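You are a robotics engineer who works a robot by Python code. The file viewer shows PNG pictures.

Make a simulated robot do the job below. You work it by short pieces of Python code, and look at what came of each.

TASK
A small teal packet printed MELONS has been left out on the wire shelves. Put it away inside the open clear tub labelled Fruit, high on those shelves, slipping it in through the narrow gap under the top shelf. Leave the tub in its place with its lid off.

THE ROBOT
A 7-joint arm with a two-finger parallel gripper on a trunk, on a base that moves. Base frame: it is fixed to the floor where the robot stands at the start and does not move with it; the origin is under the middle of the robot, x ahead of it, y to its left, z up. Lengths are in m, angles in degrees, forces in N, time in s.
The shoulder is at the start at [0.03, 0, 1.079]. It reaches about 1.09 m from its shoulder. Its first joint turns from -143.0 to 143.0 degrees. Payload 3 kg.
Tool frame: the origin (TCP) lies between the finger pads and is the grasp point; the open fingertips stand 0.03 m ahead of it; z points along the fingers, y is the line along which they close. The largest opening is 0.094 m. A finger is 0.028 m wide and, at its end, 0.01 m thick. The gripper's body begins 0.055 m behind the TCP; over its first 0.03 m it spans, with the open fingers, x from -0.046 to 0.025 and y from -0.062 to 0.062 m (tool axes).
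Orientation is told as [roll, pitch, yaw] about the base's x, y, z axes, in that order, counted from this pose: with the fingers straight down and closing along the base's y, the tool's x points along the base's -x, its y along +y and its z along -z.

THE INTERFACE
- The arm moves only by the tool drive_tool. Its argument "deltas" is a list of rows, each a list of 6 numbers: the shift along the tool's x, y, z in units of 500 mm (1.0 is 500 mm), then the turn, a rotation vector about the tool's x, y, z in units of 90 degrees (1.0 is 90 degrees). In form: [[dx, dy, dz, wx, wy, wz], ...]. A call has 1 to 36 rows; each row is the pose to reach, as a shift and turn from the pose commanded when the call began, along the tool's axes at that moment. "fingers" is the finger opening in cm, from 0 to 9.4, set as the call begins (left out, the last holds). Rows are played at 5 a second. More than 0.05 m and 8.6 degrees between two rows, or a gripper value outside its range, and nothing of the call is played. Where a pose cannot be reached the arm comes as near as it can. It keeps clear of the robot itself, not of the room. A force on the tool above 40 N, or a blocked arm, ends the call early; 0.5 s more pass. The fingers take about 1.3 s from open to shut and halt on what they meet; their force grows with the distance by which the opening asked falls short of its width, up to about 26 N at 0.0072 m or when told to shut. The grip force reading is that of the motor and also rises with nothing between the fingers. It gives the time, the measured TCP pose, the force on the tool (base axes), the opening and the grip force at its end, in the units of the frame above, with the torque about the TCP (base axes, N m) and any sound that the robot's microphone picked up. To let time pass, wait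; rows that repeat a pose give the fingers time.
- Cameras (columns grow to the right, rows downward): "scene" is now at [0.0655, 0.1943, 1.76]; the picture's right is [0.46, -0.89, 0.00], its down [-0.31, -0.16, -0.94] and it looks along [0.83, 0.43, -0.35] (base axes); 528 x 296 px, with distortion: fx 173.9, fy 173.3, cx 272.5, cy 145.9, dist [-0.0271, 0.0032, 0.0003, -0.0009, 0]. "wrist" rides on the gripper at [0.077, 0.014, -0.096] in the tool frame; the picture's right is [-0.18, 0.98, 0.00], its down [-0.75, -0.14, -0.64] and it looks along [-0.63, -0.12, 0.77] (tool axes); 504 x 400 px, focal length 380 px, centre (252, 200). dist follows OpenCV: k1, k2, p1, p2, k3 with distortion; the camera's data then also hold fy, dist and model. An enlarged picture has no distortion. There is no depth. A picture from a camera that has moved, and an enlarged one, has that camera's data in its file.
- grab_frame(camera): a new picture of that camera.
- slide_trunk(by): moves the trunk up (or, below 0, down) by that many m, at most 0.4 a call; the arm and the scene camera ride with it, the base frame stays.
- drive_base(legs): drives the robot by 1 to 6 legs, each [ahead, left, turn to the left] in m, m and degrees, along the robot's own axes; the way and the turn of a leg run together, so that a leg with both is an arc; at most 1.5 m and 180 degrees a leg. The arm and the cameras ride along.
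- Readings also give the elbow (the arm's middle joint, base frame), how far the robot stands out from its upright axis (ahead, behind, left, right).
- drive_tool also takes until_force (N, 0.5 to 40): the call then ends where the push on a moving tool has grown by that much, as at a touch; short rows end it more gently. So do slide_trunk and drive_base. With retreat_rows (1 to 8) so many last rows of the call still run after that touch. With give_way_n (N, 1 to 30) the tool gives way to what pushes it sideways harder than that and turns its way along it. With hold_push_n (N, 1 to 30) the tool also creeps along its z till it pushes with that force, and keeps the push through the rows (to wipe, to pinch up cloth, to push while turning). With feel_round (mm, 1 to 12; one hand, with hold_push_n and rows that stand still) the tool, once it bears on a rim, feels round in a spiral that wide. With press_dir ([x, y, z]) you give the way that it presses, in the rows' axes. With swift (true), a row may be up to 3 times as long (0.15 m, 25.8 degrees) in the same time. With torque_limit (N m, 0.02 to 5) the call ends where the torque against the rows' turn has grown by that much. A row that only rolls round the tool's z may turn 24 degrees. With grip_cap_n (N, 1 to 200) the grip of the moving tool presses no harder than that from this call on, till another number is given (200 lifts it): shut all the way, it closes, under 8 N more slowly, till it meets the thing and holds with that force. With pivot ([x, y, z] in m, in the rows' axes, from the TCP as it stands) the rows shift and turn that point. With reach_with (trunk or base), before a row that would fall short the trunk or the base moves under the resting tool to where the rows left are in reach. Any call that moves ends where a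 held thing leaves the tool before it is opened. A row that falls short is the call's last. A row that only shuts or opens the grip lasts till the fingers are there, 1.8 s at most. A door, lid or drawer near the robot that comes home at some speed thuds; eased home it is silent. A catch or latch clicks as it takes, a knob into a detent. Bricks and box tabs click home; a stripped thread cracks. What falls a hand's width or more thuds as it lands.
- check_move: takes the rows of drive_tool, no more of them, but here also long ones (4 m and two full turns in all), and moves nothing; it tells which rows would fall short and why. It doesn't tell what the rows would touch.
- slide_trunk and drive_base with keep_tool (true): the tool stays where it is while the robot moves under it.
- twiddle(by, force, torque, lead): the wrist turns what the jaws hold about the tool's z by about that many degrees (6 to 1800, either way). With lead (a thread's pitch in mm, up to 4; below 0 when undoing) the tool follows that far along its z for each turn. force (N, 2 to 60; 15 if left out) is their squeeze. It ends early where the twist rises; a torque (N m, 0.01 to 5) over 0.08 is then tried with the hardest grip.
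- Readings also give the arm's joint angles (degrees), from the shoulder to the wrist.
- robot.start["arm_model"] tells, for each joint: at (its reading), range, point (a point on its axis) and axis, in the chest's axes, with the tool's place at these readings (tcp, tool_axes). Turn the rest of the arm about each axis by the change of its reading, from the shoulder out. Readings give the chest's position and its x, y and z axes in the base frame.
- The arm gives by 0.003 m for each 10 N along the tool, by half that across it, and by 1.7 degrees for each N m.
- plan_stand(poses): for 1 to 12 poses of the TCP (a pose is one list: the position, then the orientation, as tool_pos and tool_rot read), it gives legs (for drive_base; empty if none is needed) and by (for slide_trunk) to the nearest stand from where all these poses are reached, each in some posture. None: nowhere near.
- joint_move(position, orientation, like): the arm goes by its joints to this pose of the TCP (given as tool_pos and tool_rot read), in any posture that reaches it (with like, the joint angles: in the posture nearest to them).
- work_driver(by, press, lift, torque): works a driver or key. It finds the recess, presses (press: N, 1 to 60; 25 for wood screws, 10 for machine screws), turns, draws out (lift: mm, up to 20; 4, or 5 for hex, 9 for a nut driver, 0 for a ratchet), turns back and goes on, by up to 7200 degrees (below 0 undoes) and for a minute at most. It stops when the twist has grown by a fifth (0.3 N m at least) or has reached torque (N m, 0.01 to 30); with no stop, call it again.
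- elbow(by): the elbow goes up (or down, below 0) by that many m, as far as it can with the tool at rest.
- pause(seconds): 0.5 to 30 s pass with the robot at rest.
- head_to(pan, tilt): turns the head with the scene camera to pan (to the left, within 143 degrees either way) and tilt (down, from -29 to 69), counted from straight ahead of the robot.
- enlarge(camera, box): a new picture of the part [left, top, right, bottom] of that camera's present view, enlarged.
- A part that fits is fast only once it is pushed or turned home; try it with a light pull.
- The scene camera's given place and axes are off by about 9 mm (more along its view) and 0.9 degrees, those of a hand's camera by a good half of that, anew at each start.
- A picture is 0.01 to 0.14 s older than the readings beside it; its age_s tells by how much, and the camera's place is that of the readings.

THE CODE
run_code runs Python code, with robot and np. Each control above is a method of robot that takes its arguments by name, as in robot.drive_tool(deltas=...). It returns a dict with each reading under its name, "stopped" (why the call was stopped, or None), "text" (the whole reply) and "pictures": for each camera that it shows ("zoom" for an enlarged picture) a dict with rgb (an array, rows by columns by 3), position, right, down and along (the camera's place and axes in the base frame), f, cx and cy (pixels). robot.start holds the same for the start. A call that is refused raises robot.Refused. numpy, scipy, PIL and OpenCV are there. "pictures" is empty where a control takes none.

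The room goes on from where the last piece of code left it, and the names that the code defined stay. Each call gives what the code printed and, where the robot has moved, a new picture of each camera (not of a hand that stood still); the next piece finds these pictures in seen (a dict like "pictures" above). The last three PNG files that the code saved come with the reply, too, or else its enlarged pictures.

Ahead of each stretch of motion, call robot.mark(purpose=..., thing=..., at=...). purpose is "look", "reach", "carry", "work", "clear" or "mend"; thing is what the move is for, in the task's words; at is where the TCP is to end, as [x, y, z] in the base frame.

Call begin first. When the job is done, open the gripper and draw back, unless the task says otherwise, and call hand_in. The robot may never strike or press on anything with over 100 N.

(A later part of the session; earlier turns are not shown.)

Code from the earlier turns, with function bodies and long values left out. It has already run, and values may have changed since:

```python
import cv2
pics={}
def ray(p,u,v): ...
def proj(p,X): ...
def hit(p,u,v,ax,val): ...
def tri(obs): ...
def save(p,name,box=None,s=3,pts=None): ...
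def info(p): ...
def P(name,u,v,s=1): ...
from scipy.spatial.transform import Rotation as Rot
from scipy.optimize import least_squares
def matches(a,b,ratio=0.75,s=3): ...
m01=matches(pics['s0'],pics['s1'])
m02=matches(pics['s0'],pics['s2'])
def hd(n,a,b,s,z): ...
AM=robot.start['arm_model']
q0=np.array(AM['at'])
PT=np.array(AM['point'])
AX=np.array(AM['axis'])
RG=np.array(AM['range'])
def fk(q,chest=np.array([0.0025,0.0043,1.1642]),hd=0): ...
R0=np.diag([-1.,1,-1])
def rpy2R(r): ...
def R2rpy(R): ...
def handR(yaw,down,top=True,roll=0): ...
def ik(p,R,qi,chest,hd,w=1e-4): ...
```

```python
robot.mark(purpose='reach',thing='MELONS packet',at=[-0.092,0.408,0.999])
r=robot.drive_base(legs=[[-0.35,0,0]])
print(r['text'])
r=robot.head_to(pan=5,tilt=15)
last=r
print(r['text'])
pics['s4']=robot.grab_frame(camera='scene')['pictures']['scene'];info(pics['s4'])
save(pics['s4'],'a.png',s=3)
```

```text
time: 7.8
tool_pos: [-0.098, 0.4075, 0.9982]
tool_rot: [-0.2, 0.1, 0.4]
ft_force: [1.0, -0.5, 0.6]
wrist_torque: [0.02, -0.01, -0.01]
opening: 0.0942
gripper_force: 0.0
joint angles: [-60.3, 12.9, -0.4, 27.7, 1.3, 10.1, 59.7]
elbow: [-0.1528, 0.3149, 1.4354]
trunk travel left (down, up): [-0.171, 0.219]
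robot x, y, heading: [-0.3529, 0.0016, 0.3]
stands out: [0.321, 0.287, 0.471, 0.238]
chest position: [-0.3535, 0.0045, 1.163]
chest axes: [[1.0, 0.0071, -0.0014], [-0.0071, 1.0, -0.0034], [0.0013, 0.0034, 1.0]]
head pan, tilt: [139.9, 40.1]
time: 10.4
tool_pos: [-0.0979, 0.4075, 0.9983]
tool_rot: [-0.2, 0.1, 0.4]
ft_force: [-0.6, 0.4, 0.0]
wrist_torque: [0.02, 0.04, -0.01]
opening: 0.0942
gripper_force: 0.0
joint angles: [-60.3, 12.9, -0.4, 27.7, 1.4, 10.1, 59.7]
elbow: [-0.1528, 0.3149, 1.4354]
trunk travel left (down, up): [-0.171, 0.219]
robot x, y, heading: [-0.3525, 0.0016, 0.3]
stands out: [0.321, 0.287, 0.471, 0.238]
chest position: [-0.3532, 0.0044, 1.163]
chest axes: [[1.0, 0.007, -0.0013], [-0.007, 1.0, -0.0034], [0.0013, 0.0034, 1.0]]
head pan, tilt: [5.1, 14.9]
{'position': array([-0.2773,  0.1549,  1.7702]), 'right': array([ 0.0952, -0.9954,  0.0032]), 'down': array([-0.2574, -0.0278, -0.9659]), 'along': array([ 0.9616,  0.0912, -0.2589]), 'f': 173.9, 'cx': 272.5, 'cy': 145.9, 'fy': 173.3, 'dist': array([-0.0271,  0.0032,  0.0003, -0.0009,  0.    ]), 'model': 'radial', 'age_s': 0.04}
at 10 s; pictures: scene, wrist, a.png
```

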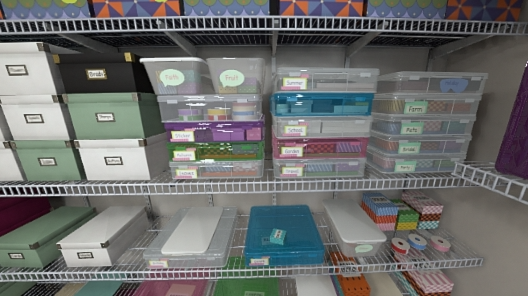

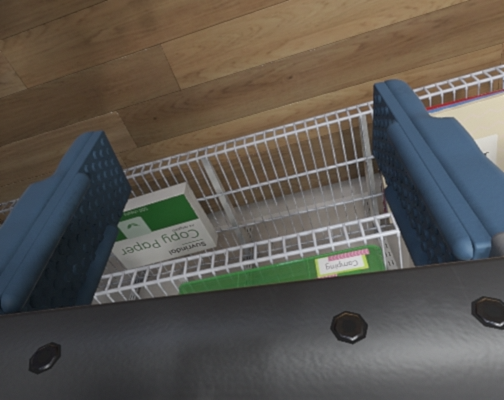

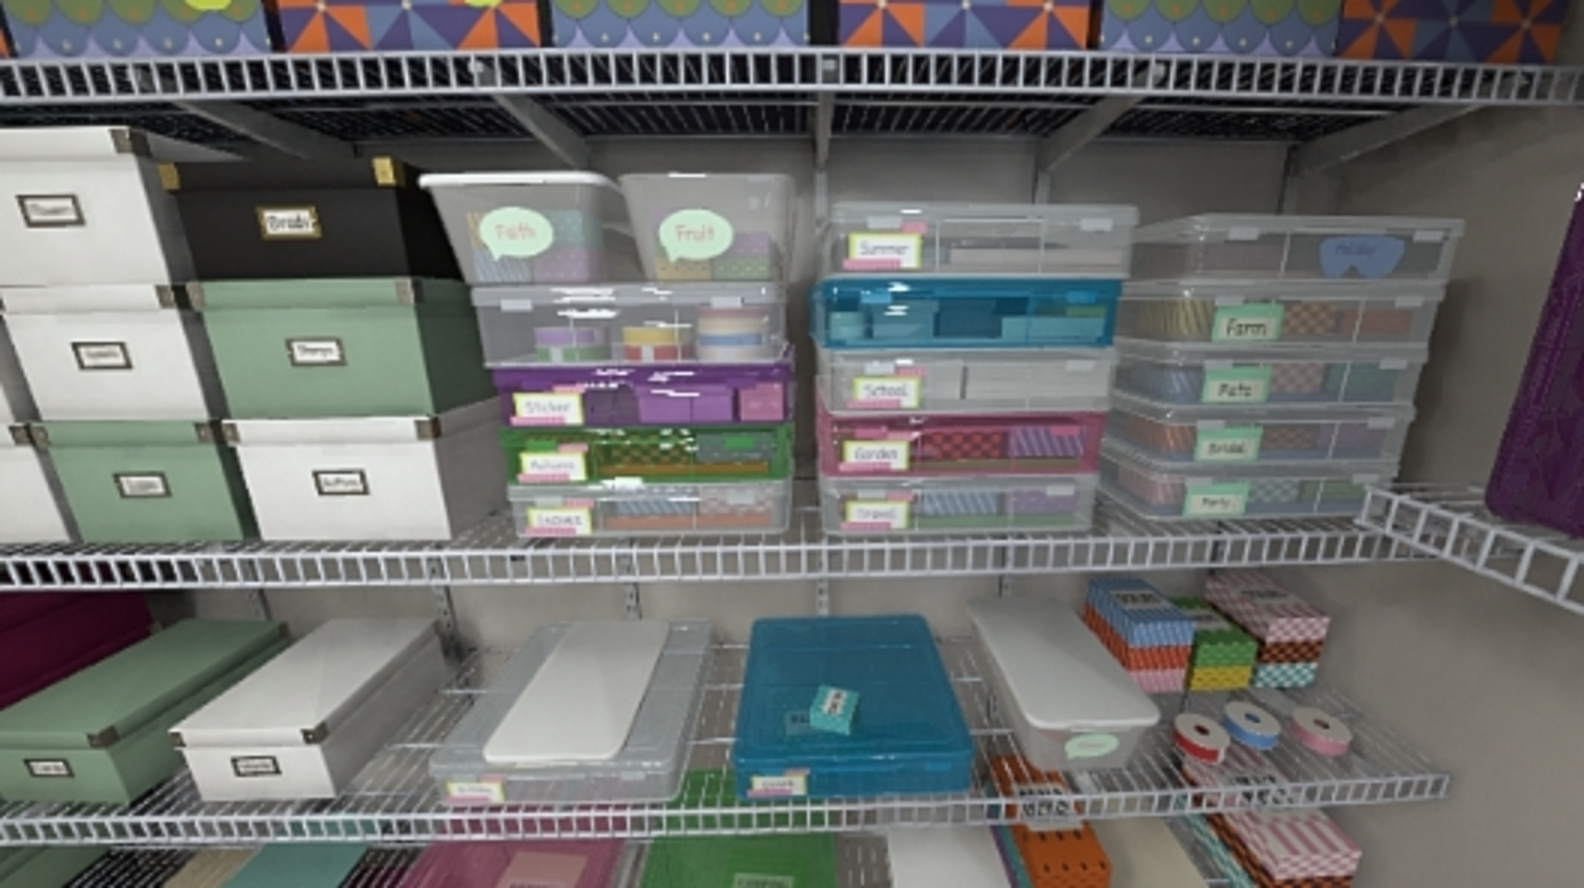

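```python
pics['w4']=seen['wrist']
def zoom(name,box,cam='scene'):
    pics[name]=robot.enlarge(camera=cam,box=box)['pictures']['zoom'];return pics[name]
zoom('z4p',[238,205,326,270]);zoom('z4t',[190,10,290,100]);zoom('z4m',[150,100,380,210]);zoom('z4u',[130,0,330,120])
save(pics['z4p'],'a.png',s=3);save(pics['z4t'],'b.png',s=3);save(pics['z4m'],'c.png',s=3)
for n in('z4p','z4t'):info(pics[n]);print(pics[n]['rgb'].shape)
```

```text
{'position': array([-0.2773,  0.1549,  1.7702]), 'right': array([ 0.0952, -0.9954,  0.0032]), 'down': array([-0.2574, -0.0278, -0.9659]), 'along': array([ 0.9616,  0.0912, -0.2589]), 'f': 769.0, 'cx': 220.7, 'cy': -263.1, 'age_s': 0.04}
(296, 528, 3)
{'position': array([-0.2773,  0.1549,  1.7702]), 'right': array([ 0.0952, -0.9954,  0.0032]), 'down': array([-0.2574, -0.0278, -0.9659]), 'along': array([ 0.9616,  0.0912, -0.2589]), 'f': 553.0, 'cx': 369.1, 'cy': 442.9, 'age_s': 0.04}
(296, 528, 3)
at 10 s; pictures: a.png, b.png, c.png
```

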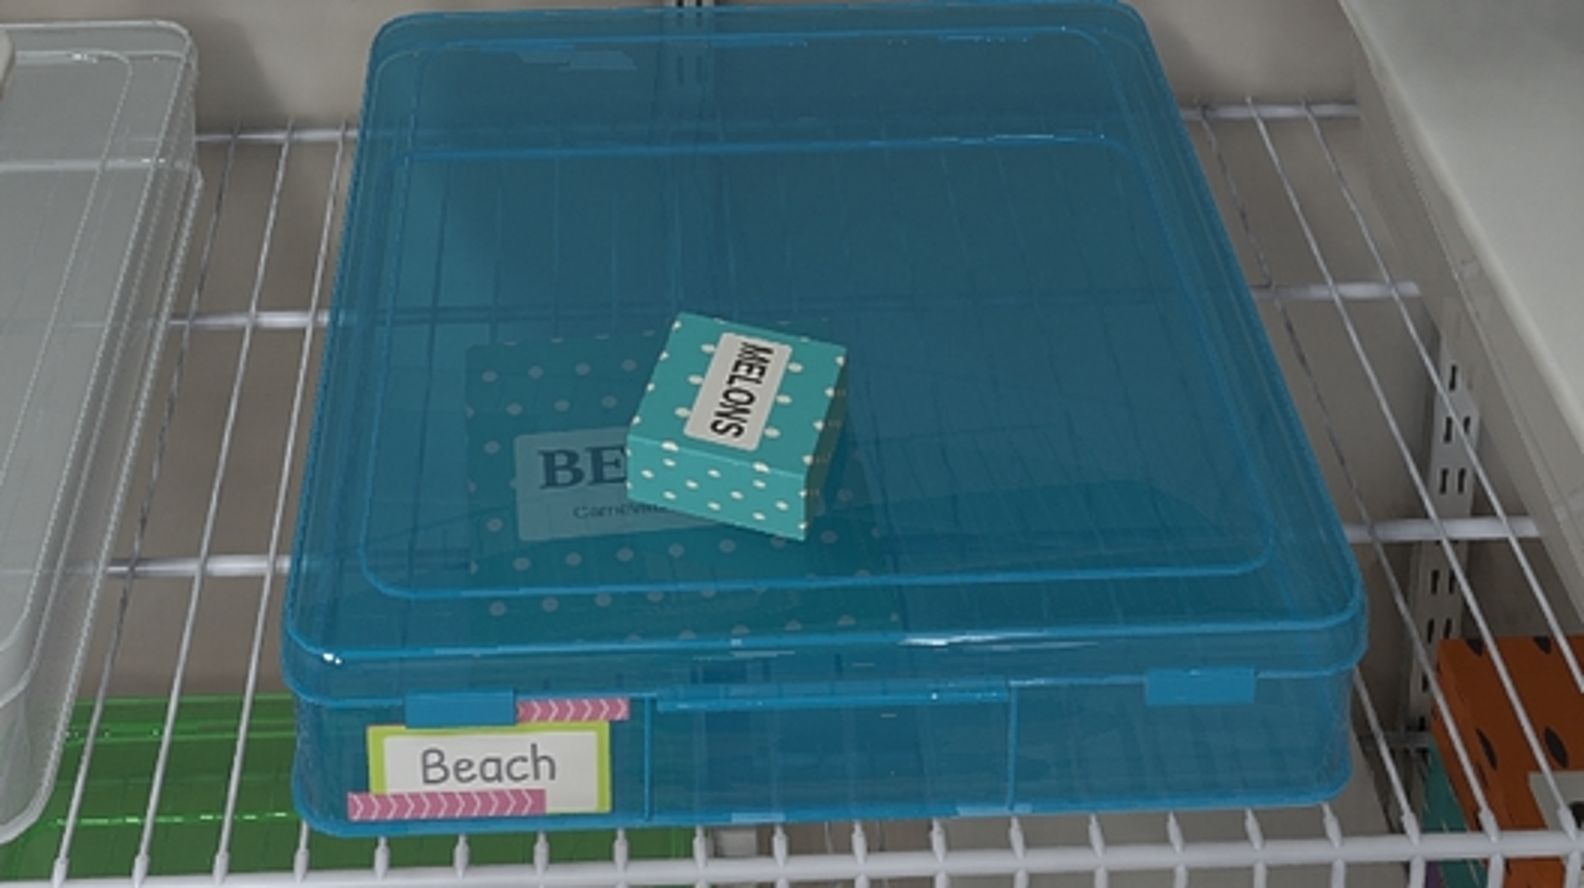

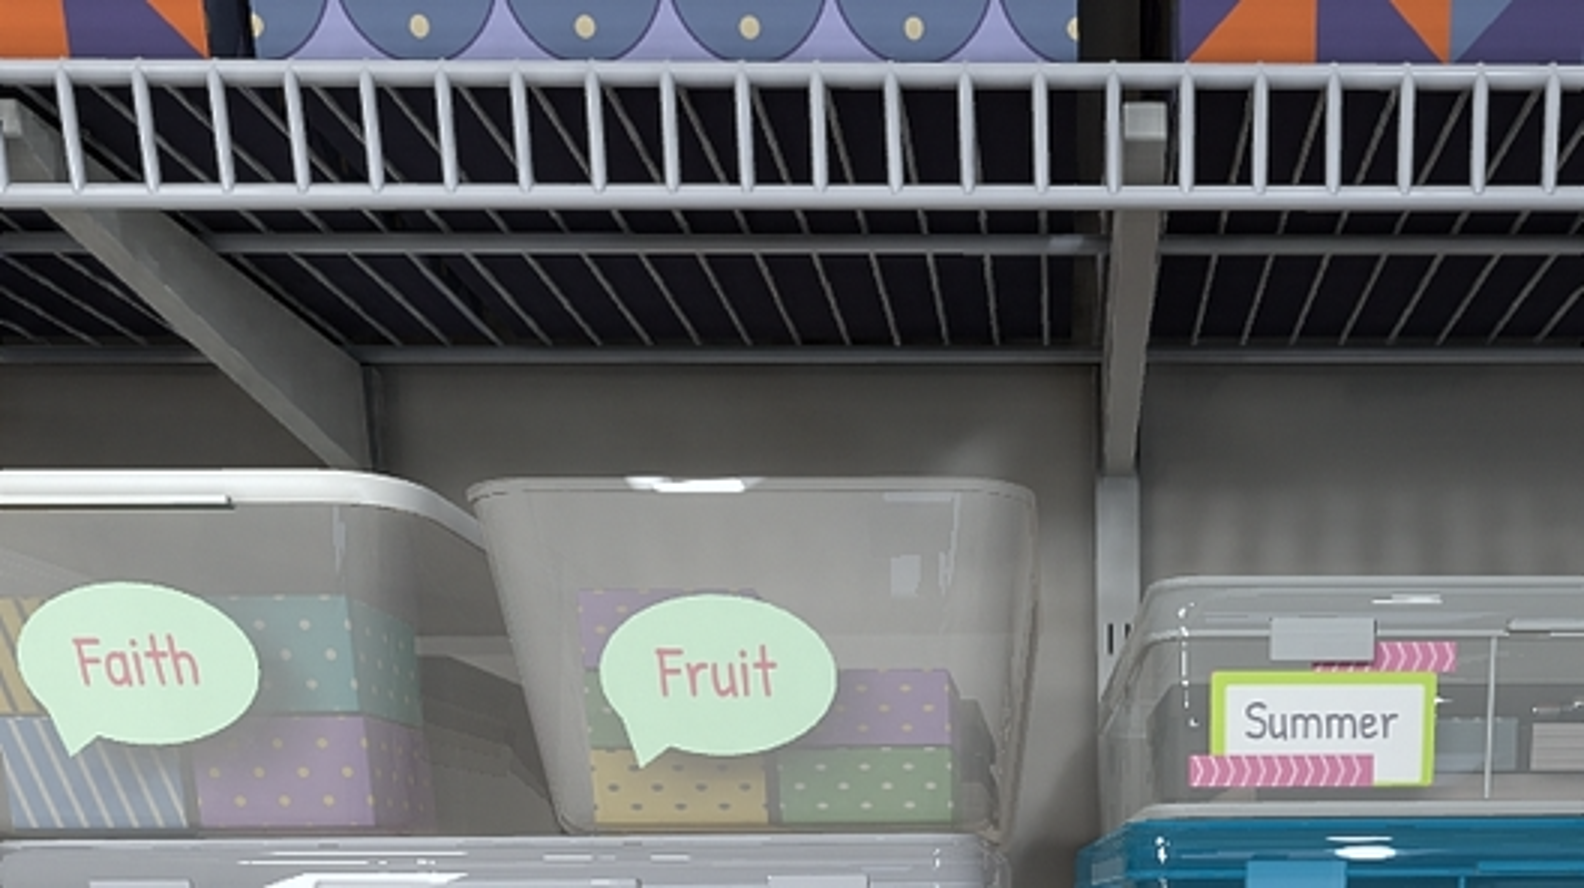

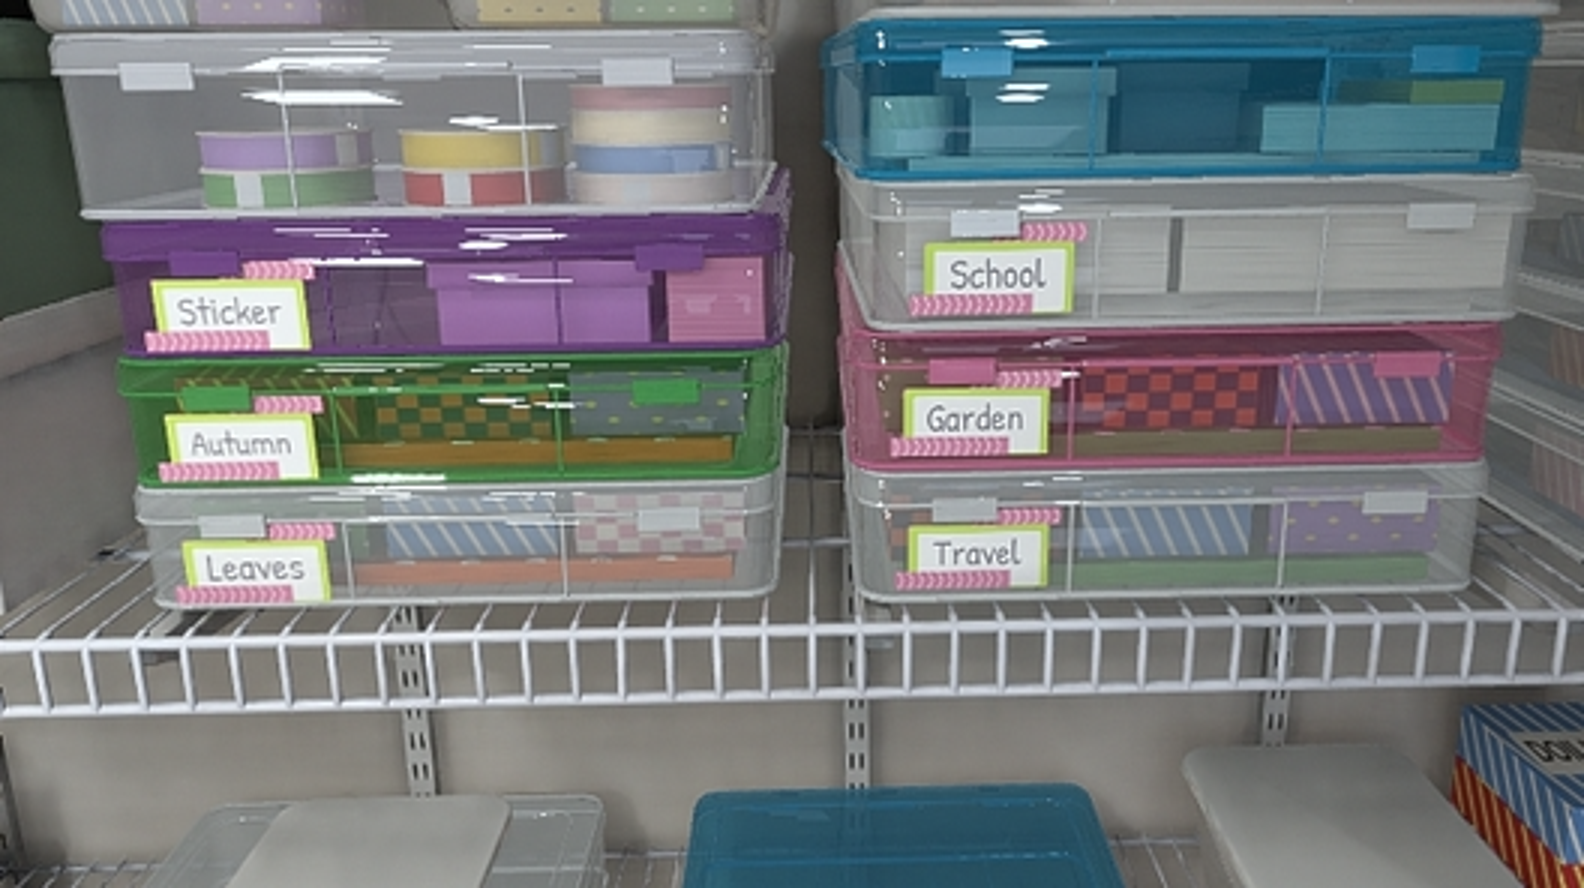

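```python
cal={'scene':np.zeros(6),'wrist':np.zeros(6)}
camof={}
def corr(p,c):
    Rm=np.stack([p['right'],p['down'],p['along']],1)
    U,_,Vt=np.linalg.svd(Rm);Rm=U@Vt
    Rn=Rm@Rot.from_rotvec(c[:3]).as_matrix()
    q=dict(p);q['position']=p['position']+Rm@c[3:];q['right'],q['down'],q['along']=Rn.T
    return q
def C(n): return corr(pics[n],cal['wrist' if n[0]=='w' else 'scene'])
def P(name,u,v,s=1): return (C(name),(u+.5)/s-.5,(v+.5)/s-.5)
def norm(p,uv):
    K=np.array([[p['f'],0,p['cx']],[0,p.get('fy',p['f']),p['cy']],[0,0,1.]])
    d=np.array(p['dist'],float) if p.get('dist') is not None else np.zeros(5)
    xy=cv2.undistortPoints(np.array(uv,float).reshape(-1,1,2),K,d)[:,0]
    v=np.c_[xy,np.ones(len(xy))];return v/np.linalg.norm(v,axis=1)[:,None]
def epi(pa,pb,na,nb):
    da=na@np.stack([pa['right'],pa['down'],pa['along']]);db=nb@np.stack([pb['right'],pb['down'],pb['along']])
    t=pb['position']-pa['position'];t=t/np.linalg.norm(t)
    ca=np.cross(t,da);cb=np.cross(t,db)
    return (ca*db).sum(1)/np.sqrt((ca**2).sum(1)+(cb**2).sum(1))
MM=[]
def addpair(a,b,thr=0.025):
    m=matches(pics[a],pics[b],0.7)
    if not m: return
    na=norm(pics[a],[x for x,y in m]);nb=norm(pics[b],[y for x,y in m])
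    e=epi(C(a),C(b),na,nb)
    X=np.array([tri([(C(a),*x),(C(b),*y)])[0] for x,y in m])
    ok=(np.abs(e)<thr)&(X[:,0]+0.11*X[:,1]>0.27)&(X[:,0]+0.11*X[:,1]<0.9)
    print(a,b,len(m),ok.sum())
    if ok.sum(): MM.append((a,b,na[ok],nb[ok]))
for a,b in[('s0','s1'),('s0','s2'),('s0','s4'),('s1','s4'),('s2','s4'),('s0','z4m'),('s1','z4m'),('s2','z4u'),('z2','z4t'),('z2a','z4t'),('z2b','z4t'),('s0','z4u'),('s0','z2'),('z1','z4p')]: addpair(a,b)
def fcal(c):
    out=[]
    for a,b,na,nb in MM: out.append(epi(corr(pics[a],c),corr(pics[b],c),na,nb)/0.0015)
    out.append(c[:3]/np.radians(0.6));out.append(c[3:]/np.array([0.005,0.005,0.009]))
    return np.concatenate(out)
s=least_squares(fcal,np.zeros(6),loss='soft_l1');s=least_squares(fcal,s.x,loss='cauchy')
print(np.degrees(s.x[:3]),s.x[3:],np.median(np.abs(fcal(np.zeros(6)))),np.median(np.abs(s.fun)))
print(np.sqrt(np.diag(np.linalg.inv(s.jac.T@s.jac))))
for c in(np.zeros(6),s.x):
    cal['scene']=c
    print('packet far right',tri([P('z4p',847,346,3),P('z1',789,415,3)]))
    print('label far right',tri([P('z4p',792,345,3),P('z1',739,411,3)]))
    print('clasp',tri([P('z4p',1200,687,3),P('z1',1073,724,3)]))
    print('fruit tip',tri([P('z2a',316,449,2),P('z4t',641,768,3)]))
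    print('purple corner',tri([P('z2a',722,316,2),P('z4t',948,670,3)]))
    print('rim left',tri([P('z2a',178,138,2),P('z4t',469,491,3)]))
    print('bracket',tri([P('z2b',960,141,2),P('z4t',1146,121,3)]))
    print('lip wire',tri([P('z2b',930,197,2),P('z4t',1114,192,3)]),tri([P('z2b',369,277,2),P('z4t',525,190,3)]))
```

```text
s0 s1 91 58
s0 s2 79 43
s0 s4 70 37
s1 s4 32 10
s2 s4 62 22
s0 z4m 80 49
s1 z4m 42 28
s2 z4u 113 67
z2 z4t 265 156
z2a z4t 97 61
z2b z4t 140 48
s0 z4u 60 28
s0 z2 47 12
z1 z4p 65 17
[ 0.6422 -0.3847  0.6026] [-0.0034  0.0076  0.0157] 3.5994824179556395 0.37102691085056094
[0.0004 0.0005 0.0003 0.0016 0.0005 0.0003]
packet far right (array([0.4673, 0.1558, 1.1219]), [array([-2.2, -0.1]), array([2. , 0.3])])
label far right (array([0.4651, 0.1767, 1.1227]), [array([-2.2, -0.2]), array([2. , 0.3])])
clasp (array([0.3716, 0.0302, 1.0762]), [array([-0.7,  0.1]), array([0.6, 0. ])])
fruit tip (array([0.3353, 0.3827, 1.8088]), [array([-0.9, -3. ]), array([0.7, 1.6])])
purple corner (array([0.3965, 0.281 , 1.8482]), [array([-1.1, -2.9]), array([0.6, 1.7])])
rim left (array([0.3302, 0.4364, 1.9013]), [array([ 0.1, -0.4]), array([-0. ,  0.3])])
bracket (array([0.415 , 0.2057, 2.0374]), [array([-3.9,  0.3]), array([2.4, 0.2])])
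lip wire (array([0.4025, 0.2159, 2.011 ]), [array([-4.2,  0.6]), array([2.5, 0. ])]) (array([0.3894, 0.432 , 2.0145]), [array([-0.6,  1.1]), array([ 0.4, -0.9])])
packet far right (array([0.443 , 0.1685, 1.1553]), [array([0., 0.]), array([-0., -0.])])
label far right (array([0.4417, 0.1881, 1.1553]), [array([0.2, 0. ]), array([-0.2, -0. ])])
clasp (array([0.3567, 0.0516, 1.1068]), [array([ 0.1, -0. ]), array([-0.1,  0. ])])
fruit tip (array([0.3378, 0.3863, 1.8076]), [array([0.1, 0.2]), array([-0. , -0.1])])
purple corner (array([0.3714, 0.2808, 1.8421]), [array([-0., -0.]), array([0., 0.])])
rim left (array([0.3313, 0.4372, 1.8981]), [array([-0.1,  0.6]), array([ 0. , -0.4])])
bracket (array([0.4254, 0.2124, 2.0342]), [array([ 0.5, -0.1]), array([-0.3, -0. ])])
lip wire (array([0.4099, 0.2226, 2.0064]), [array([ 0.2, -0. ]), array([-0.1,  0. ])]) (array([0.3874, 0.4317, 2.0084]), [array([-0.2,  0.3]), array([ 0.1, -0.2])])
at 10 s; pictures: none, as the robot has not moved
```

```python
zt=1.1553
cs=[hit(*P('z4p',u,v,3),2,zt) for u,v in[(681,312),(847,346),(806,476),(626,433)]]
cs=np.array(cs);print(cs,cs.mean(0))
for i in range(4):
    d=cs[(i+1)%4]-cs[i];print(np.linalg.norm(d),np.degrees(np.arctan2(d[1],d[0])))
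print(hit(*P('z4p',805,540,3),0,cs[2][0]),hit(*P('z4p',627,497,3),0,cs[3][0]))
print('case front',hit(*P('z4p',400,652,3),2,1.127),hit(*P('z4p',1280,622,3),2,1.127))
print('travel',tri([P('z4m',1047,527,3),P('s1',992,268,3)]),'leaves',tri([P('z4m',329,541,3),P('s1',378,261,3)]))
def lineplane(n,a,b,s):
    o,d1=ray(*P(n,*a,s));_,d2=ray(*P(n,*b,s));nn=np.cross(d1,d2);nn/=np.linalg.norm(nn);return nn,nn@o
def line2(L,ys=(0,0.2,0.4)):
    A=np.array([l[0] for l in L]);b=np.array([l[1] for l in L])
    out=[]
    for y in ys:
        x,z=np.linalg.lstsq(A[:,[0,2]],b-A[:,1]*y,rcond=None)[0];out.append([x,y,z])
    return np.array(out)
print('mid top',line2([lineplane('z4m',(20,646),(1570,617),3),lineplane('s1',(10,337),(1575,370),3)]))
print('mid low',line2([lineplane('z4m',(20,712),(1570,679),3),lineplane('z1',(10,87),(1570,124),3)]))
print('2nd top',line2([lineplane('z4p',(330,880),(1570,843),3),lineplane('z1',(1140,812),(1570,830),3)]))
print('top lip',line2([lineplane('z4t',(10,196),(1570,198),3),lineplane('z2b',(10,332),(1050,188),2)]))
print('rim',line2([lineplane('z4t',(540,479),(960,479),3),lineplane('z2a',(240,118),(730,78),2)],(0.3,0.4)))
print('side shelf',[hit(*P('s4',u,v,3),2,1.47) for u,v in[(1370,487),(1580,560)]])
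```

```text
[[0.4549 0.2298 1.1553]
 [0.443  0.1685 1.1553]
 [0.3814 0.1809 1.1553]
 [0.3948 0.2433 1.1553]] [0.4185 0.2056 1.1553]
0.062382984967331884 -100.98526503475873
0.06280114840145919 168.65306990425054
0.06378700736645042 77.8424756083782
0.06152088133817166 -12.649852386284747
[0.3814 0.1811 1.1293] [0.3948 0.2432 1.1288]
case front [0.3273 0.309  1.127 ] [0.3646 0.0261 1.127 ]
travel (array([0.3652, 0.1092, 1.5151]), [array([ 0.3, -0.2]), array([-0.3,  0.1])]) leaves (array([0.316 , 0.5065, 1.5141]), [array([-0.1, -0.2]), array([0.1, 0.2])])
mid top [[0.3588 0.     1.4634]
 [0.332  0.2    1.4644]
 [0.3052 0.4    1.4654]]
mid low [[0.3572 0.     1.4255]
 [0.3312 0.2    1.4259]
 [0.3052 0.4    1.4263]]
2nd top [[0.3564 0.     1.0461]
 [0.3317 0.2    1.046 ]
 [0.307  0.4    1.0458]]
top lip [[0.4467 0.     2.0077]
 [0.4185 0.2    2.0067]
 [0.3903 0.4    2.0057]]
rim [[0.3283 0.3    1.8965]
 [0.3153 0.4    1.8967]]
side shelf [array([ 0.6008, -0.6566,  1.47  ]), array([ 0.3472, -0.6727,  1.47  ])]
at 10 s; pictures: none, as the robot has not moved
```

```python
pc=cs.mean(0);pyaw=-11.9
dh=np.array([np.cos(np.radians(pyaw)),np.sin(np.radians(pyaw)),0])
Rg=handR(pyaw,40);pg=pc-0.02*dh;pg[2]=1.165
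ppre=pg-0.11*Rg[:,2]
print(pg,ppre,R2rpy(Rg))
for dz in(0,0.1,0.21):
    ch=np.array([-0.3532,0.0044,1.163+dz])
    for nm,p in(('pre',ppre),('g',pg)):
        for qi in([0,0,0,20,90,-15,90],[0,0,0,20,-90,15,-90]):
            q,e=ik(p,Rg,np.array(qi,float),ch,0.4);print(dz,nm,q.round(0),round(e,4),fk(q,ch,.4)[2][3].round(2),fk(q,ch,.4)[2][5].round(2))
for bx,by in[(-0.2,0.0),(-0.15,0.0),(-0.1,0),(-0.2,0.1),(-0.15,0.1),(-0.1,0.1)]:
    ch=np.array([bx,by,1.163+0.21])
    for nm,p in(('place',[0.378,0.31,1.90]),('pre',[0.28,0.30,1.96]),('over',[0.37,0.31,1.96])):
        for qi in([0,0,0,20,140,-15,30],[0,0,0,20,-30,15,-150]):
            q,e=ik(np.array(p),handR(7.6,40),np.array(qi,float),ch,0.4);print(bx,by,nm,q.round(0),round(e,4),fk(q,ch,.4)[2][3].round(2))
```

```text
[0.399  0.2097 1.165 ] [0.3165 0.2271 1.2357] [  0.   50.  168.1]
0 pre [-24.  10.   1.  23. 111. -10.  88.] 0.0 [-0.02  0.13  1.49] [0.17 0.26 1.36]
0 pre [-31.  10.   2.  22. -60.  13. -98.] 0.0 [-0.04  0.16  1.49] [0.17 0.26 1.36]
0 g [-20.  16.   1.  17. 125. -10.  71.] 0.0 [0.03 0.13 1.38] [0.25 0.24 1.29]
0 g [ -25.   16.    1.   14.  -46.   13. -117.] 0.0 [0.02 0.16 1.38] [0.25 0.24 1.29]
0.1 pre [-24.  13.   0.  23.  96.  -9. 107.] 0.0 [0.01 0.15 1.53] [0.17 0.26 1.36]
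0.1 pre [-31.  13.   0.  23. -76.  11. -76.] 0.0 [-0.01  0.19  1.53] [0.17 0.26 1.36]
0.1 g [-20.  20.   0.  15. 118.  -9.  80.] 0.0 [0.04 0.13 1.41] [0.25 0.24 1.29]
0.1 g [ -24.   20.   -0.   13.  -52.   12. -108.] 0.0 [0.03 0.17 1.41] [0.25 0.24 1.29]
0.21 pre [-23.  18.  -1.  21.  85.  -9. 121.] 0.0 [0.03 0.16 1.56] [0.17 0.26 1.36]
0.21 pre [-30.  18.  -1.  21. -90.  10. -58.] 0.0 [0.01 0.2  1.56] [0.17 0.26 1.36]
0.21 g [-22.  28.   2.   8. 128. -10.  69.] 0.0076 [0.02 0.13 1.38] [0.25 0.24 1.29]
0.21 g [ -22.   28.   -2.    5.  -45.   14. -117.] 0.0075 [0.01 0.15 1.38] [0.25 0.24 1.29]
-0.2 0.0 place [-35.   5.   1.   8. 158. -26.  20.] 0.0685 [0.05 0.15 1.76]
-0.2 0.0 place [ -35.    5.   -1.    5.  -20.   31. -163.] 0.0685 [0.05 0.16 1.76]
-0.2 0.0 pre [-42.   2.   1.   8. 153. -29.  20.] 0.0681 [0.   0.15 1.8 ]
-0.2 0.0 pre [ -42.    2.   -1.    5.  -26.   34. -163.] 0.0681 [-0.01  0.16  1.8 ]
-0.2 0.0 over [-36.   4.   1.   8. 157. -26.  19.] 0.1042 [0.04 0.14 1.78]
-0.2 0.0 over [ -36.    4.   -1.    5.  -21.   31. -164.] 0.1042 [0.03 0.15 1.78]
-0.15 0.0 place [-39.   4.   1.   8. 155. -28.  21.] 0.0475 [0.08 0.16 1.78]
-0.15 0.0 place [ -39.    4.   -1.    5.  -23.   33. -162.] 0.0475 [0.07 0.17 1.78]
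-0.15 0.0 pre [-47.   1.   1.   8. 149. -31.  21.] 0.0531 [0.03 0.15 1.8 ]
-0.15 0.0 pre [ -47.    1.   -2.    5.  -30.   36. -162.] 0.0531 [0.02 0.16 1.8 ]
-0.15 0.0 over [-40.   3.   1.   8. 155. -28.  20.] 0.0849 [0.07 0.15 1.79]
-0.15 0.0 over [ -40.    3.   -1.    5.  -24.   33. -163.] 0.0849 [0.06 0.16 1.79]
-0.1 0 place [-43.   3.   1.   8. 152. -30.  22.] 0.0289 [0.11 0.16 1.78]
-0.1 0 place [ -43.    3.   -1.    5.  -26.   35. -160.] 0.0288 [0.1  0.17 1.78]
-0.1 0 pre [-53.   0.   1.   8. 144. -33.  23.] 0.0407 [0.05 0.16 1.81]
-0.1 0 pre [ -53.    0.   -2.    5.  -35.   37. -161.] 0.0407 [0.04 0.17 1.81]
-0.1 0 over [-44.   2.   1.   8. 151. -30.  21.] 0.0681 [0.1  0.15 1.8 ]
-0.1 0 over [ -44.    2.   -1.    5.  -27.   34. -162.] 0.068 [0.09 0.16 1.8 ]
-0.2 0.1 place [-26.   4.   1.   9. 164. -27.  12.] 0.0411 [0.06 0.21 1.78]
-0.2 0.1 place [ -25.    4.   -1.    5.  -13.   32. -170.] 0.041 [0.06 0.21 1.78]
-0.2 0.1 pre [-30.   0.   1.   8. 161. -31.  12.] 0.0424 [0.01 0.2  1.81]
-0.2 0.1 pre [ -31.    0.   -1.    5.  -18.   36. -170.] 0.0423 [0.   0.21 1.81]
-0.2 0.1 over [-27.   3.   1.   9. 164. -27.  11.] 0.0784 [0.04 0.2  1.79]
-0.2 0.1 over [ -26.    3.   -1.    5.  -14.   32. -170.] 0.0784 [0.04 0.2  1.79]
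-0.15 0.1 place [-28.   3.   0.   9. 163. -29.  13.] 0.0192 [0.09 0.21 1.79]
-0.15 0.1 place [ -28.    3.   -1.    5.  -16.   34. -169.] 0.0192 [0.09 0.22 1.79]
-0.15 0.1 pre [-35.  -1.   1.   8. 158. -33.  13.] 0.0269 [0.03 0.2  1.82]
-0.15 0.1 pre [ -35.   -1.   -1.    5.  -21.   37. -169.] 0.0269 [0.03 0.21 1.82]
-0.15 0.1 over [-29.   1.   0.   8. 163. -29.  12.] 0.0586 [0.07 0.2  1.8 ]
-0.15 0.1 over [ -29.    1.   -1.    5.  -16.   34. -170.] 0.0586 [0.07 0.21 1.8 ]
-0.1 0.1 place [-31.   1.   0.   9. 161. -31.  15.] 0.0 [0.11 0.21 1.8 ]
-0.1 0.1 place [ -32.    1.   -1.    6.  -18.   36. -167.] 0.0 [0.11 0.22 1.8 ]
-0.1 0.1 pre [-41.  -2.   1.   8. 153. -34.  15.] 0.0141 [0.06 0.21 1.83]
-0.1 0.1 pre [ -41.   -2.   -1.    5.  -27.   39. -168.] 0.0141 [0.05 0.22 1.83]
-0.1 0.1 over [-33.   0.   1.   8. 160. -31.  13.] 0.0412 [0.1  0.21 1.81]
-0.1 0.1 over [ -33.    0.   -1.    5.  -19.   36. -169.] 0.0412 [0.1  0.21 1.81]
at 10 s; pictures: none, as the robot has not moved
```

```python
TH=35
Rg=handR(pyaw,TH);pg=pc-0.02*dh;pg[2]=1.164
ppre=pg-0.12*Rg[:,2]
ch=np.array(last['chest position']);qc=np.array(last['joint angles'])
qp,e=ik(ppre,Rg,np.array([0,0,0,20,90,-15,90.]),ch,0.4);print(ppre,qp,e)
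print(ik(pg,Rg,qp,ch,0.4))
for t in np.linspace(0,1,11):
    p,T,pts=fk(qc+(qp-qc)*t,ch,0.4);print(p.round(3),(p+T@[0.077,0.014,-0.096]).round(3),pts[3].round(2),pts[5].round(2))
for bx,by in[(-0.12,0.38),(-0.10,0.38),(-0.08,0.38)]:
    ch2=np.array([bx,by,1.163+0.219])
    for nm,p,th in(('pre',[0.22,0.29,1.945],22),('over',[0.37,0.31,1.945],22),('place',[0.378,0.31,1.90],35)):
        q,e=ik(np.array(p),handR(7.6,th),np.array([20,0,0,20,30,25,150.]),ch2,7.6);print(bx,by,nm,q.round(0),round(e,4),fk(q,ch2,7.6)[2][3].round(2))
```

```text
[0.3028 0.23   1.2328] [-25.1492   9.2385   0.3324  24.7738  97.3728 -10.1297 104.3155] 2.3184581534594704e-08
(array([-20.3598,  15.9825,   0.8136,  17.5277, 111.233 ,  -9.3803,
        84.4806]), np.float64(1.2898585045444903e-07))
[-0.1    0.406  1.002] [-0.177  0.419  1.098] [-0.15  0.32  1.44] [-0.1  0.4  1.2]
[-0.072  0.433  1.015] [-0.144  0.451  1.114] [-0.13  0.3   1.44] [-0.08  0.4   1.21]
[-0.034  0.454  1.035] [-0.1    0.476  1.137] [-0.12  0.29  1.45] [-0.05  0.39  1.22]
[0.013 0.466 1.059] [-0.047  0.49   1.164] [-0.1   0.27  1.46] [-0.03  0.38  1.23]
[0.065 0.466 1.086] [0.011 0.49  1.195] [-0.09  0.25  1.46] [-0.    0.38  1.24]
[0.118 0.453 1.115] [0.071 0.475 1.227] [-0.07  0.24  1.47] [0.02 0.36 1.26]
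[0.17  0.427 1.144] [0.129 0.445 1.259] [-0.06  0.22  1.47] [0.05 0.35 1.27]
[0.217 0.389 1.171] [0.18  0.402 1.288] [-0.05  0.2   1.48] [0.07 0.33 1.29]
[0.256 0.341 1.196] [0.221 0.348 1.314] [-0.04  0.18  1.49] [0.1  0.31 1.31]
[0.285 0.287 1.216] [0.25  0.287 1.335] [-0.03  0.16  1.49] [0.12 0.29 1.33]
[0.303 0.23  1.233] [0.266 0.223 1.351] [-0.03  0.14  1.5 ] [0.15 0.26 1.34]
-0.12 0.38 pre [ 47. -13.   4.  21.  36.  27. 148.] 0.0 [-0.13  0.38  1.85]
-0.12 0.38 over [ 29.  -6.   0.  16.  28.  24. 159.] 0.0 [-0.01  0.35  1.86]
-0.12 0.38 place [ 27.  -5.  -0.  15.  22.  28. 162.] 0.0 [0.02 0.34 1.85]
-0.1 0.38 pre [ 50. -14.   5.  21.  37.  28. 147.] 0.0 [-0.12  0.38  1.85]
-0.1 0.38 over [ 30.  -7.   0.  17.  29.  24. 158.] 0.0 [-0.01  0.35  1.86]
-0.1 0.38 place [ 28.  -6.  -0.  16.  23.  28. 160.] 0.0 [0.02 0.35 1.86]
-0.08 0.38 pre [ 54. -14.   6.  21.  38.  28. 146.] 0.0 [-0.11  0.39  1.84]
-0.08 0.38 over [ 31.  -9.   1.  18.  29.  24. 156.] 0.0 [-0.01  0.36  1.86]
-0.08 0.38 place [ 29.  -7.  -0.  17.  24.  27. 159.] 0.0 [0.02 0.35 1.86]
at 10 s; pictures: none, as the robot has not moved
```

```python
robot.mark(purpose='reach',thing='MELONS packet',at=pg.round(3).tolist())
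last=robot.joint_move(position=ppre.tolist(),orientation=R2rpy(Rg).tolist(),like=qp.tolist())
print(last['text'])
pics['w5']=robot.grab_frame(camera='wrist')['pictures']['wrist'];info(pics['w5'])
bot=cs.copy();bot[:,2]=1.129
save(pics['w5'],'a.png',s=3,pts=proj(C('w5'),np.r_[cs,bot]))
```

```text
time: 14.3
tool_pos: [0.3035, 0.23, 1.233]
tool_rot: [0.2, 54.9, 168.2]
ft_force: [0.4, -0.5, -0.2]
wrist_torque: [-0.02, -0.02, 0.01]
opening: 0.0942
gripper_force: 0.0
joint angles: [-31.2, 10.4, -2.3, 23.7, 106.3, -11.6, 104.6]
elbow: [-0.0522, 0.1881, 1.5065]
trunk travel left (down, up): [-0.171, 0.219]
robot x, y, heading: [-0.3524, 0.0016, 0.3]
stands out: [0.702, 0.287, 0.316, 0.238]
chest position: [-0.3514, 0.002, 1.1623]
chest axes: [[1.0, 0.0069, -0.0019], [-0.0069, 1.0, -0.0022], [0.0019, 0.0022, 1.0]]
head pan, tilt: [5.1, 14.9]
{'position': array([0.265, 0.224, 1.351]), 'right': array([-0.307 , -0.9399, -0.1497]), 'down': array([-0.909 ,  0.3362, -0.2465]), 'along': array([ 0.2819,  0.0604, -0.9575]), 'f': 379.5, 'cx': 252.0, 'cy': 200.0, 'age_s': 0.039}
at 14 s; pictures: scene, wrist, a.png
```

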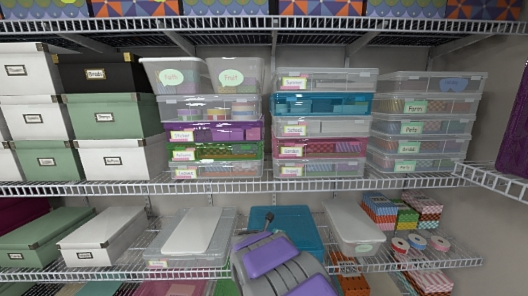

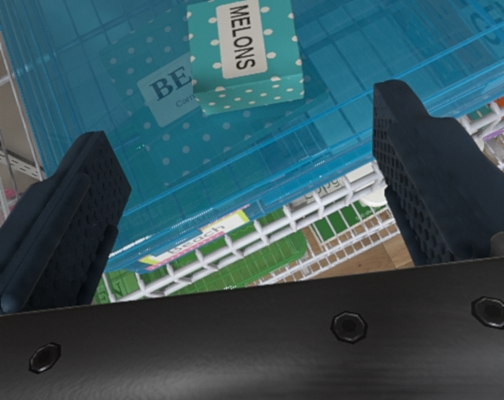

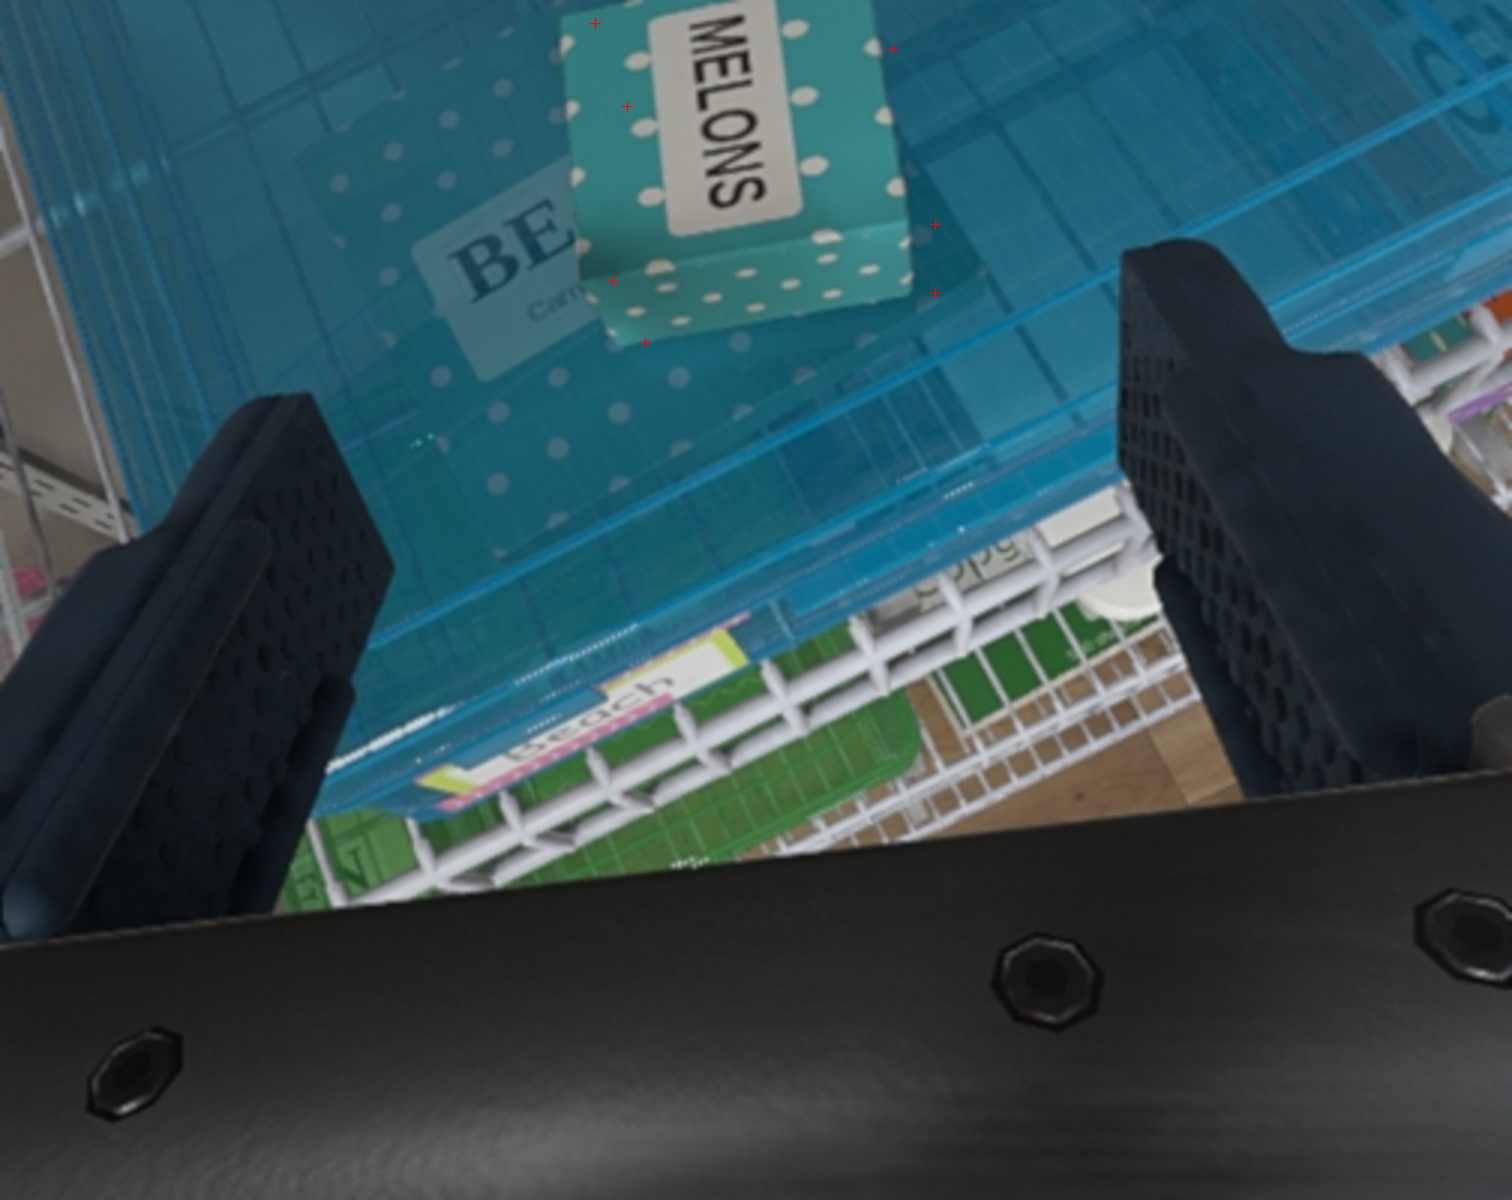

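```python
def pose(r): return np.array(r['tool_pos']),rpy2R(r['tool_rot'])
p5,R5=pose(last);poses={'w5':(p5,R5)}
tips=np.array([[0.014,-0.0471,0.03],[-0.014,-0.0471,0.03],[0.014,0.0471,0.03],[-0.014,0.0471,0.03]])
tpx=(np.array([[308,393],[394,571],[1121,250],[1119,464]])+.5)/3-.5
print(proj(C('w5'),p5+tips@R5.T),tpx)
ppx=(np.array([[561,16],[909,222],[583,281],[912,295],[619,346]])+.5)/3-.5
pX=np.array([cs[0],cs[2],cs[3],bot[2],bot[3]])
def fw(x):
    c=corr(pics['w5'],x[:6]);t=tips.copy();t[:,0]*=x[9]/0.014;t[:,2]+=x[10]
    return np.r_[(proj(c,p5+t@R5.T)-tpx).ravel()/1.0,(proj(c,pX+x[6:9])-ppx).ravel()/0.7,x[:3]/np.radians(0.35),x[3:6]/0.004,x[6:9]/0.004,(x[9]-0.013)/0.002,x[10]/0.001]
s=least_squares(fw,np.r_[np.zeros(9),0.014,0]);print(np.degrees(s.x[:3]),s.x[3:],s.fun.round(1))
wx=s.x
zoom('z5h',[215,190,335,270]);save(pics['z5h'],'a.png',s=3,pts=proj(C('z5h'),[p5,p5+R5@[0.077,0.014,-0.096]]))
```

```text
[[123.7664 128.5934]
 [149.9439 185.8911]
 [377.632   84.5729]
 [375.9078 151.3353]] [[102.3333 130.6667]
 [131.     190.    ]
 [373.3333  83.    ]
 [372.6667 154.3333]]
[-0.0264  0.1704  0.0843] [ 0.0041 -0.0019  0.009   0.0013  0.0007 -0.0032  0.0138 -0.0007] [-0.3 -0.   0.9  0.5  0.1  0.2 -0.6 -0.7  1.3  0.7  0.8  0.4 -1.3  0.1
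  0.5 -0.5 -1.2 -0.8 -0.1  0.5  0.2  1.  -0.5  2.3  0.3  0.2 -0.8  0.4
 -0.7]
at 14 s; pictures: a.png
```

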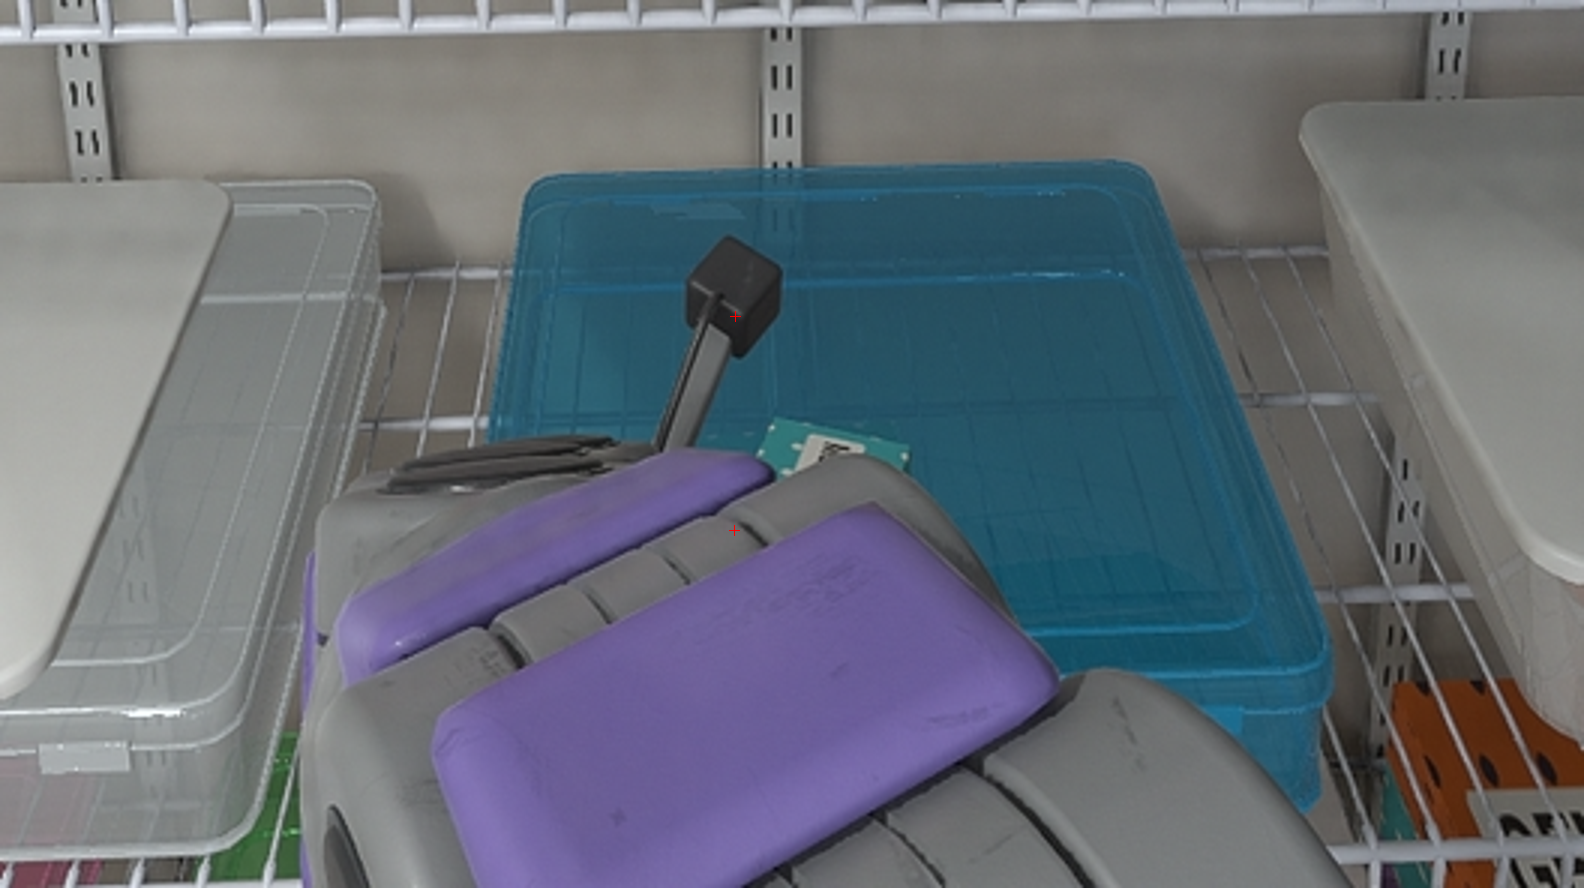

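```python
cal['wrist']=wx[:6]
def rows_to(wps,cur=None,step=0.02,ang=5,ease=True):
    p0,Ra=pose(last) if cur is None else cur
    Ps=[p0]+[np.array(w[0],float) for w in wps];Rs=[Ra]+[w[1] for w in wps]
    L=[max(np.linalg.norm(Ps[i+1]-Ps[i])/step,np.degrees(Rot.from_matrix(Rs[i].T@Rs[i+1]).magnitude())/ang,1e-6) for i in range(len(wps))]
    S=np.r_[0,np.cumsum(L)];n=max(1,int(np.ceil(S[-1]*(1.3 if ease else 1))))
    rows=[]
    for k in range(1,n+1):
        t=k/n
        if ease: t=0.4*t+0.6*(3*t*t-2*t**3)
        s_=t*S[-1];i=min(np.searchsorted(S,s_,side='right')-1,len(wps)-1);f=(s_-S[i])/L[i]
        p=Ps[i]+(Ps[i+1]-Ps[i])*f;R=Rs[i]@Rot.from_rotvec(Rot.from_matrix(Rs[i].T@Rs[i+1]).as_rotvec()*f).as_matrix()
        rows.append(np.r_[Ra.T@(p-p0)/0.5,np.degrees(Rot.from_matrix(Ra.T@R).as_rotvec())/90].tolist())
    return rows
def wpic(n):
    pics[n]=robot.grab_frame(camera='wrist')['pictures']['wrist'];poses[n]=pose(last);return pics[n]
pg2=pg+np.array([0.001,0.0007,-0.0005])
rows=rows_to([(pg2,Rg)]);print(len(rows))
print(robot.check_move(deltas=rows)['text'])
robot.mark(purpose='reach',thing='MELONS packet',at=pg2.round(3).tolist())
last=robot.drive_tool(deltas=rows,fingers=8.2)
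print(last['text'])
wpic('w6');save(pics['w6'],'a.png',s=3,pts=proj(C('w6'),np.r_[cs,bot]+wx[6:9]))
```

```text
8
every row is in reach
time: 16.5
tool_pos: [0.3992, 0.2101, 1.1628]
tool_rot: [0.3, 55.2, 168.3]
ft_force: [-0.4, -0.3, 0.4]
wrist_torque: [0.02, -0.02, 0.01]
opening: 0.0822
gripper_force: 0.0
joint angles: [-25.3, 16.0, -0.8, 19.4, 101.3, -10.3, 102.5]
elbow: [0.0369, 0.1794, 1.4334]
joints allow a turn about the tool's z of: [90.0, -270.0]
trunk travel left (down, up): [-0.171, 0.219]
robot x, y, heading: [-0.3524, 0.0016, 0.3]
stands out: [0.797, 0.286, 0.295, 0.238]
chest position: [-0.351, 0.0006, 1.1619]
chest axes: [[1.0, 0.0069, -0.0027], [-0.0069, 1.0, -0.0022], [0.0027, 0.0022, 1.0]]
head pan, tilt: [5.1, 14.9]
at 16 s; pictures: scene, wrist, a.png
```

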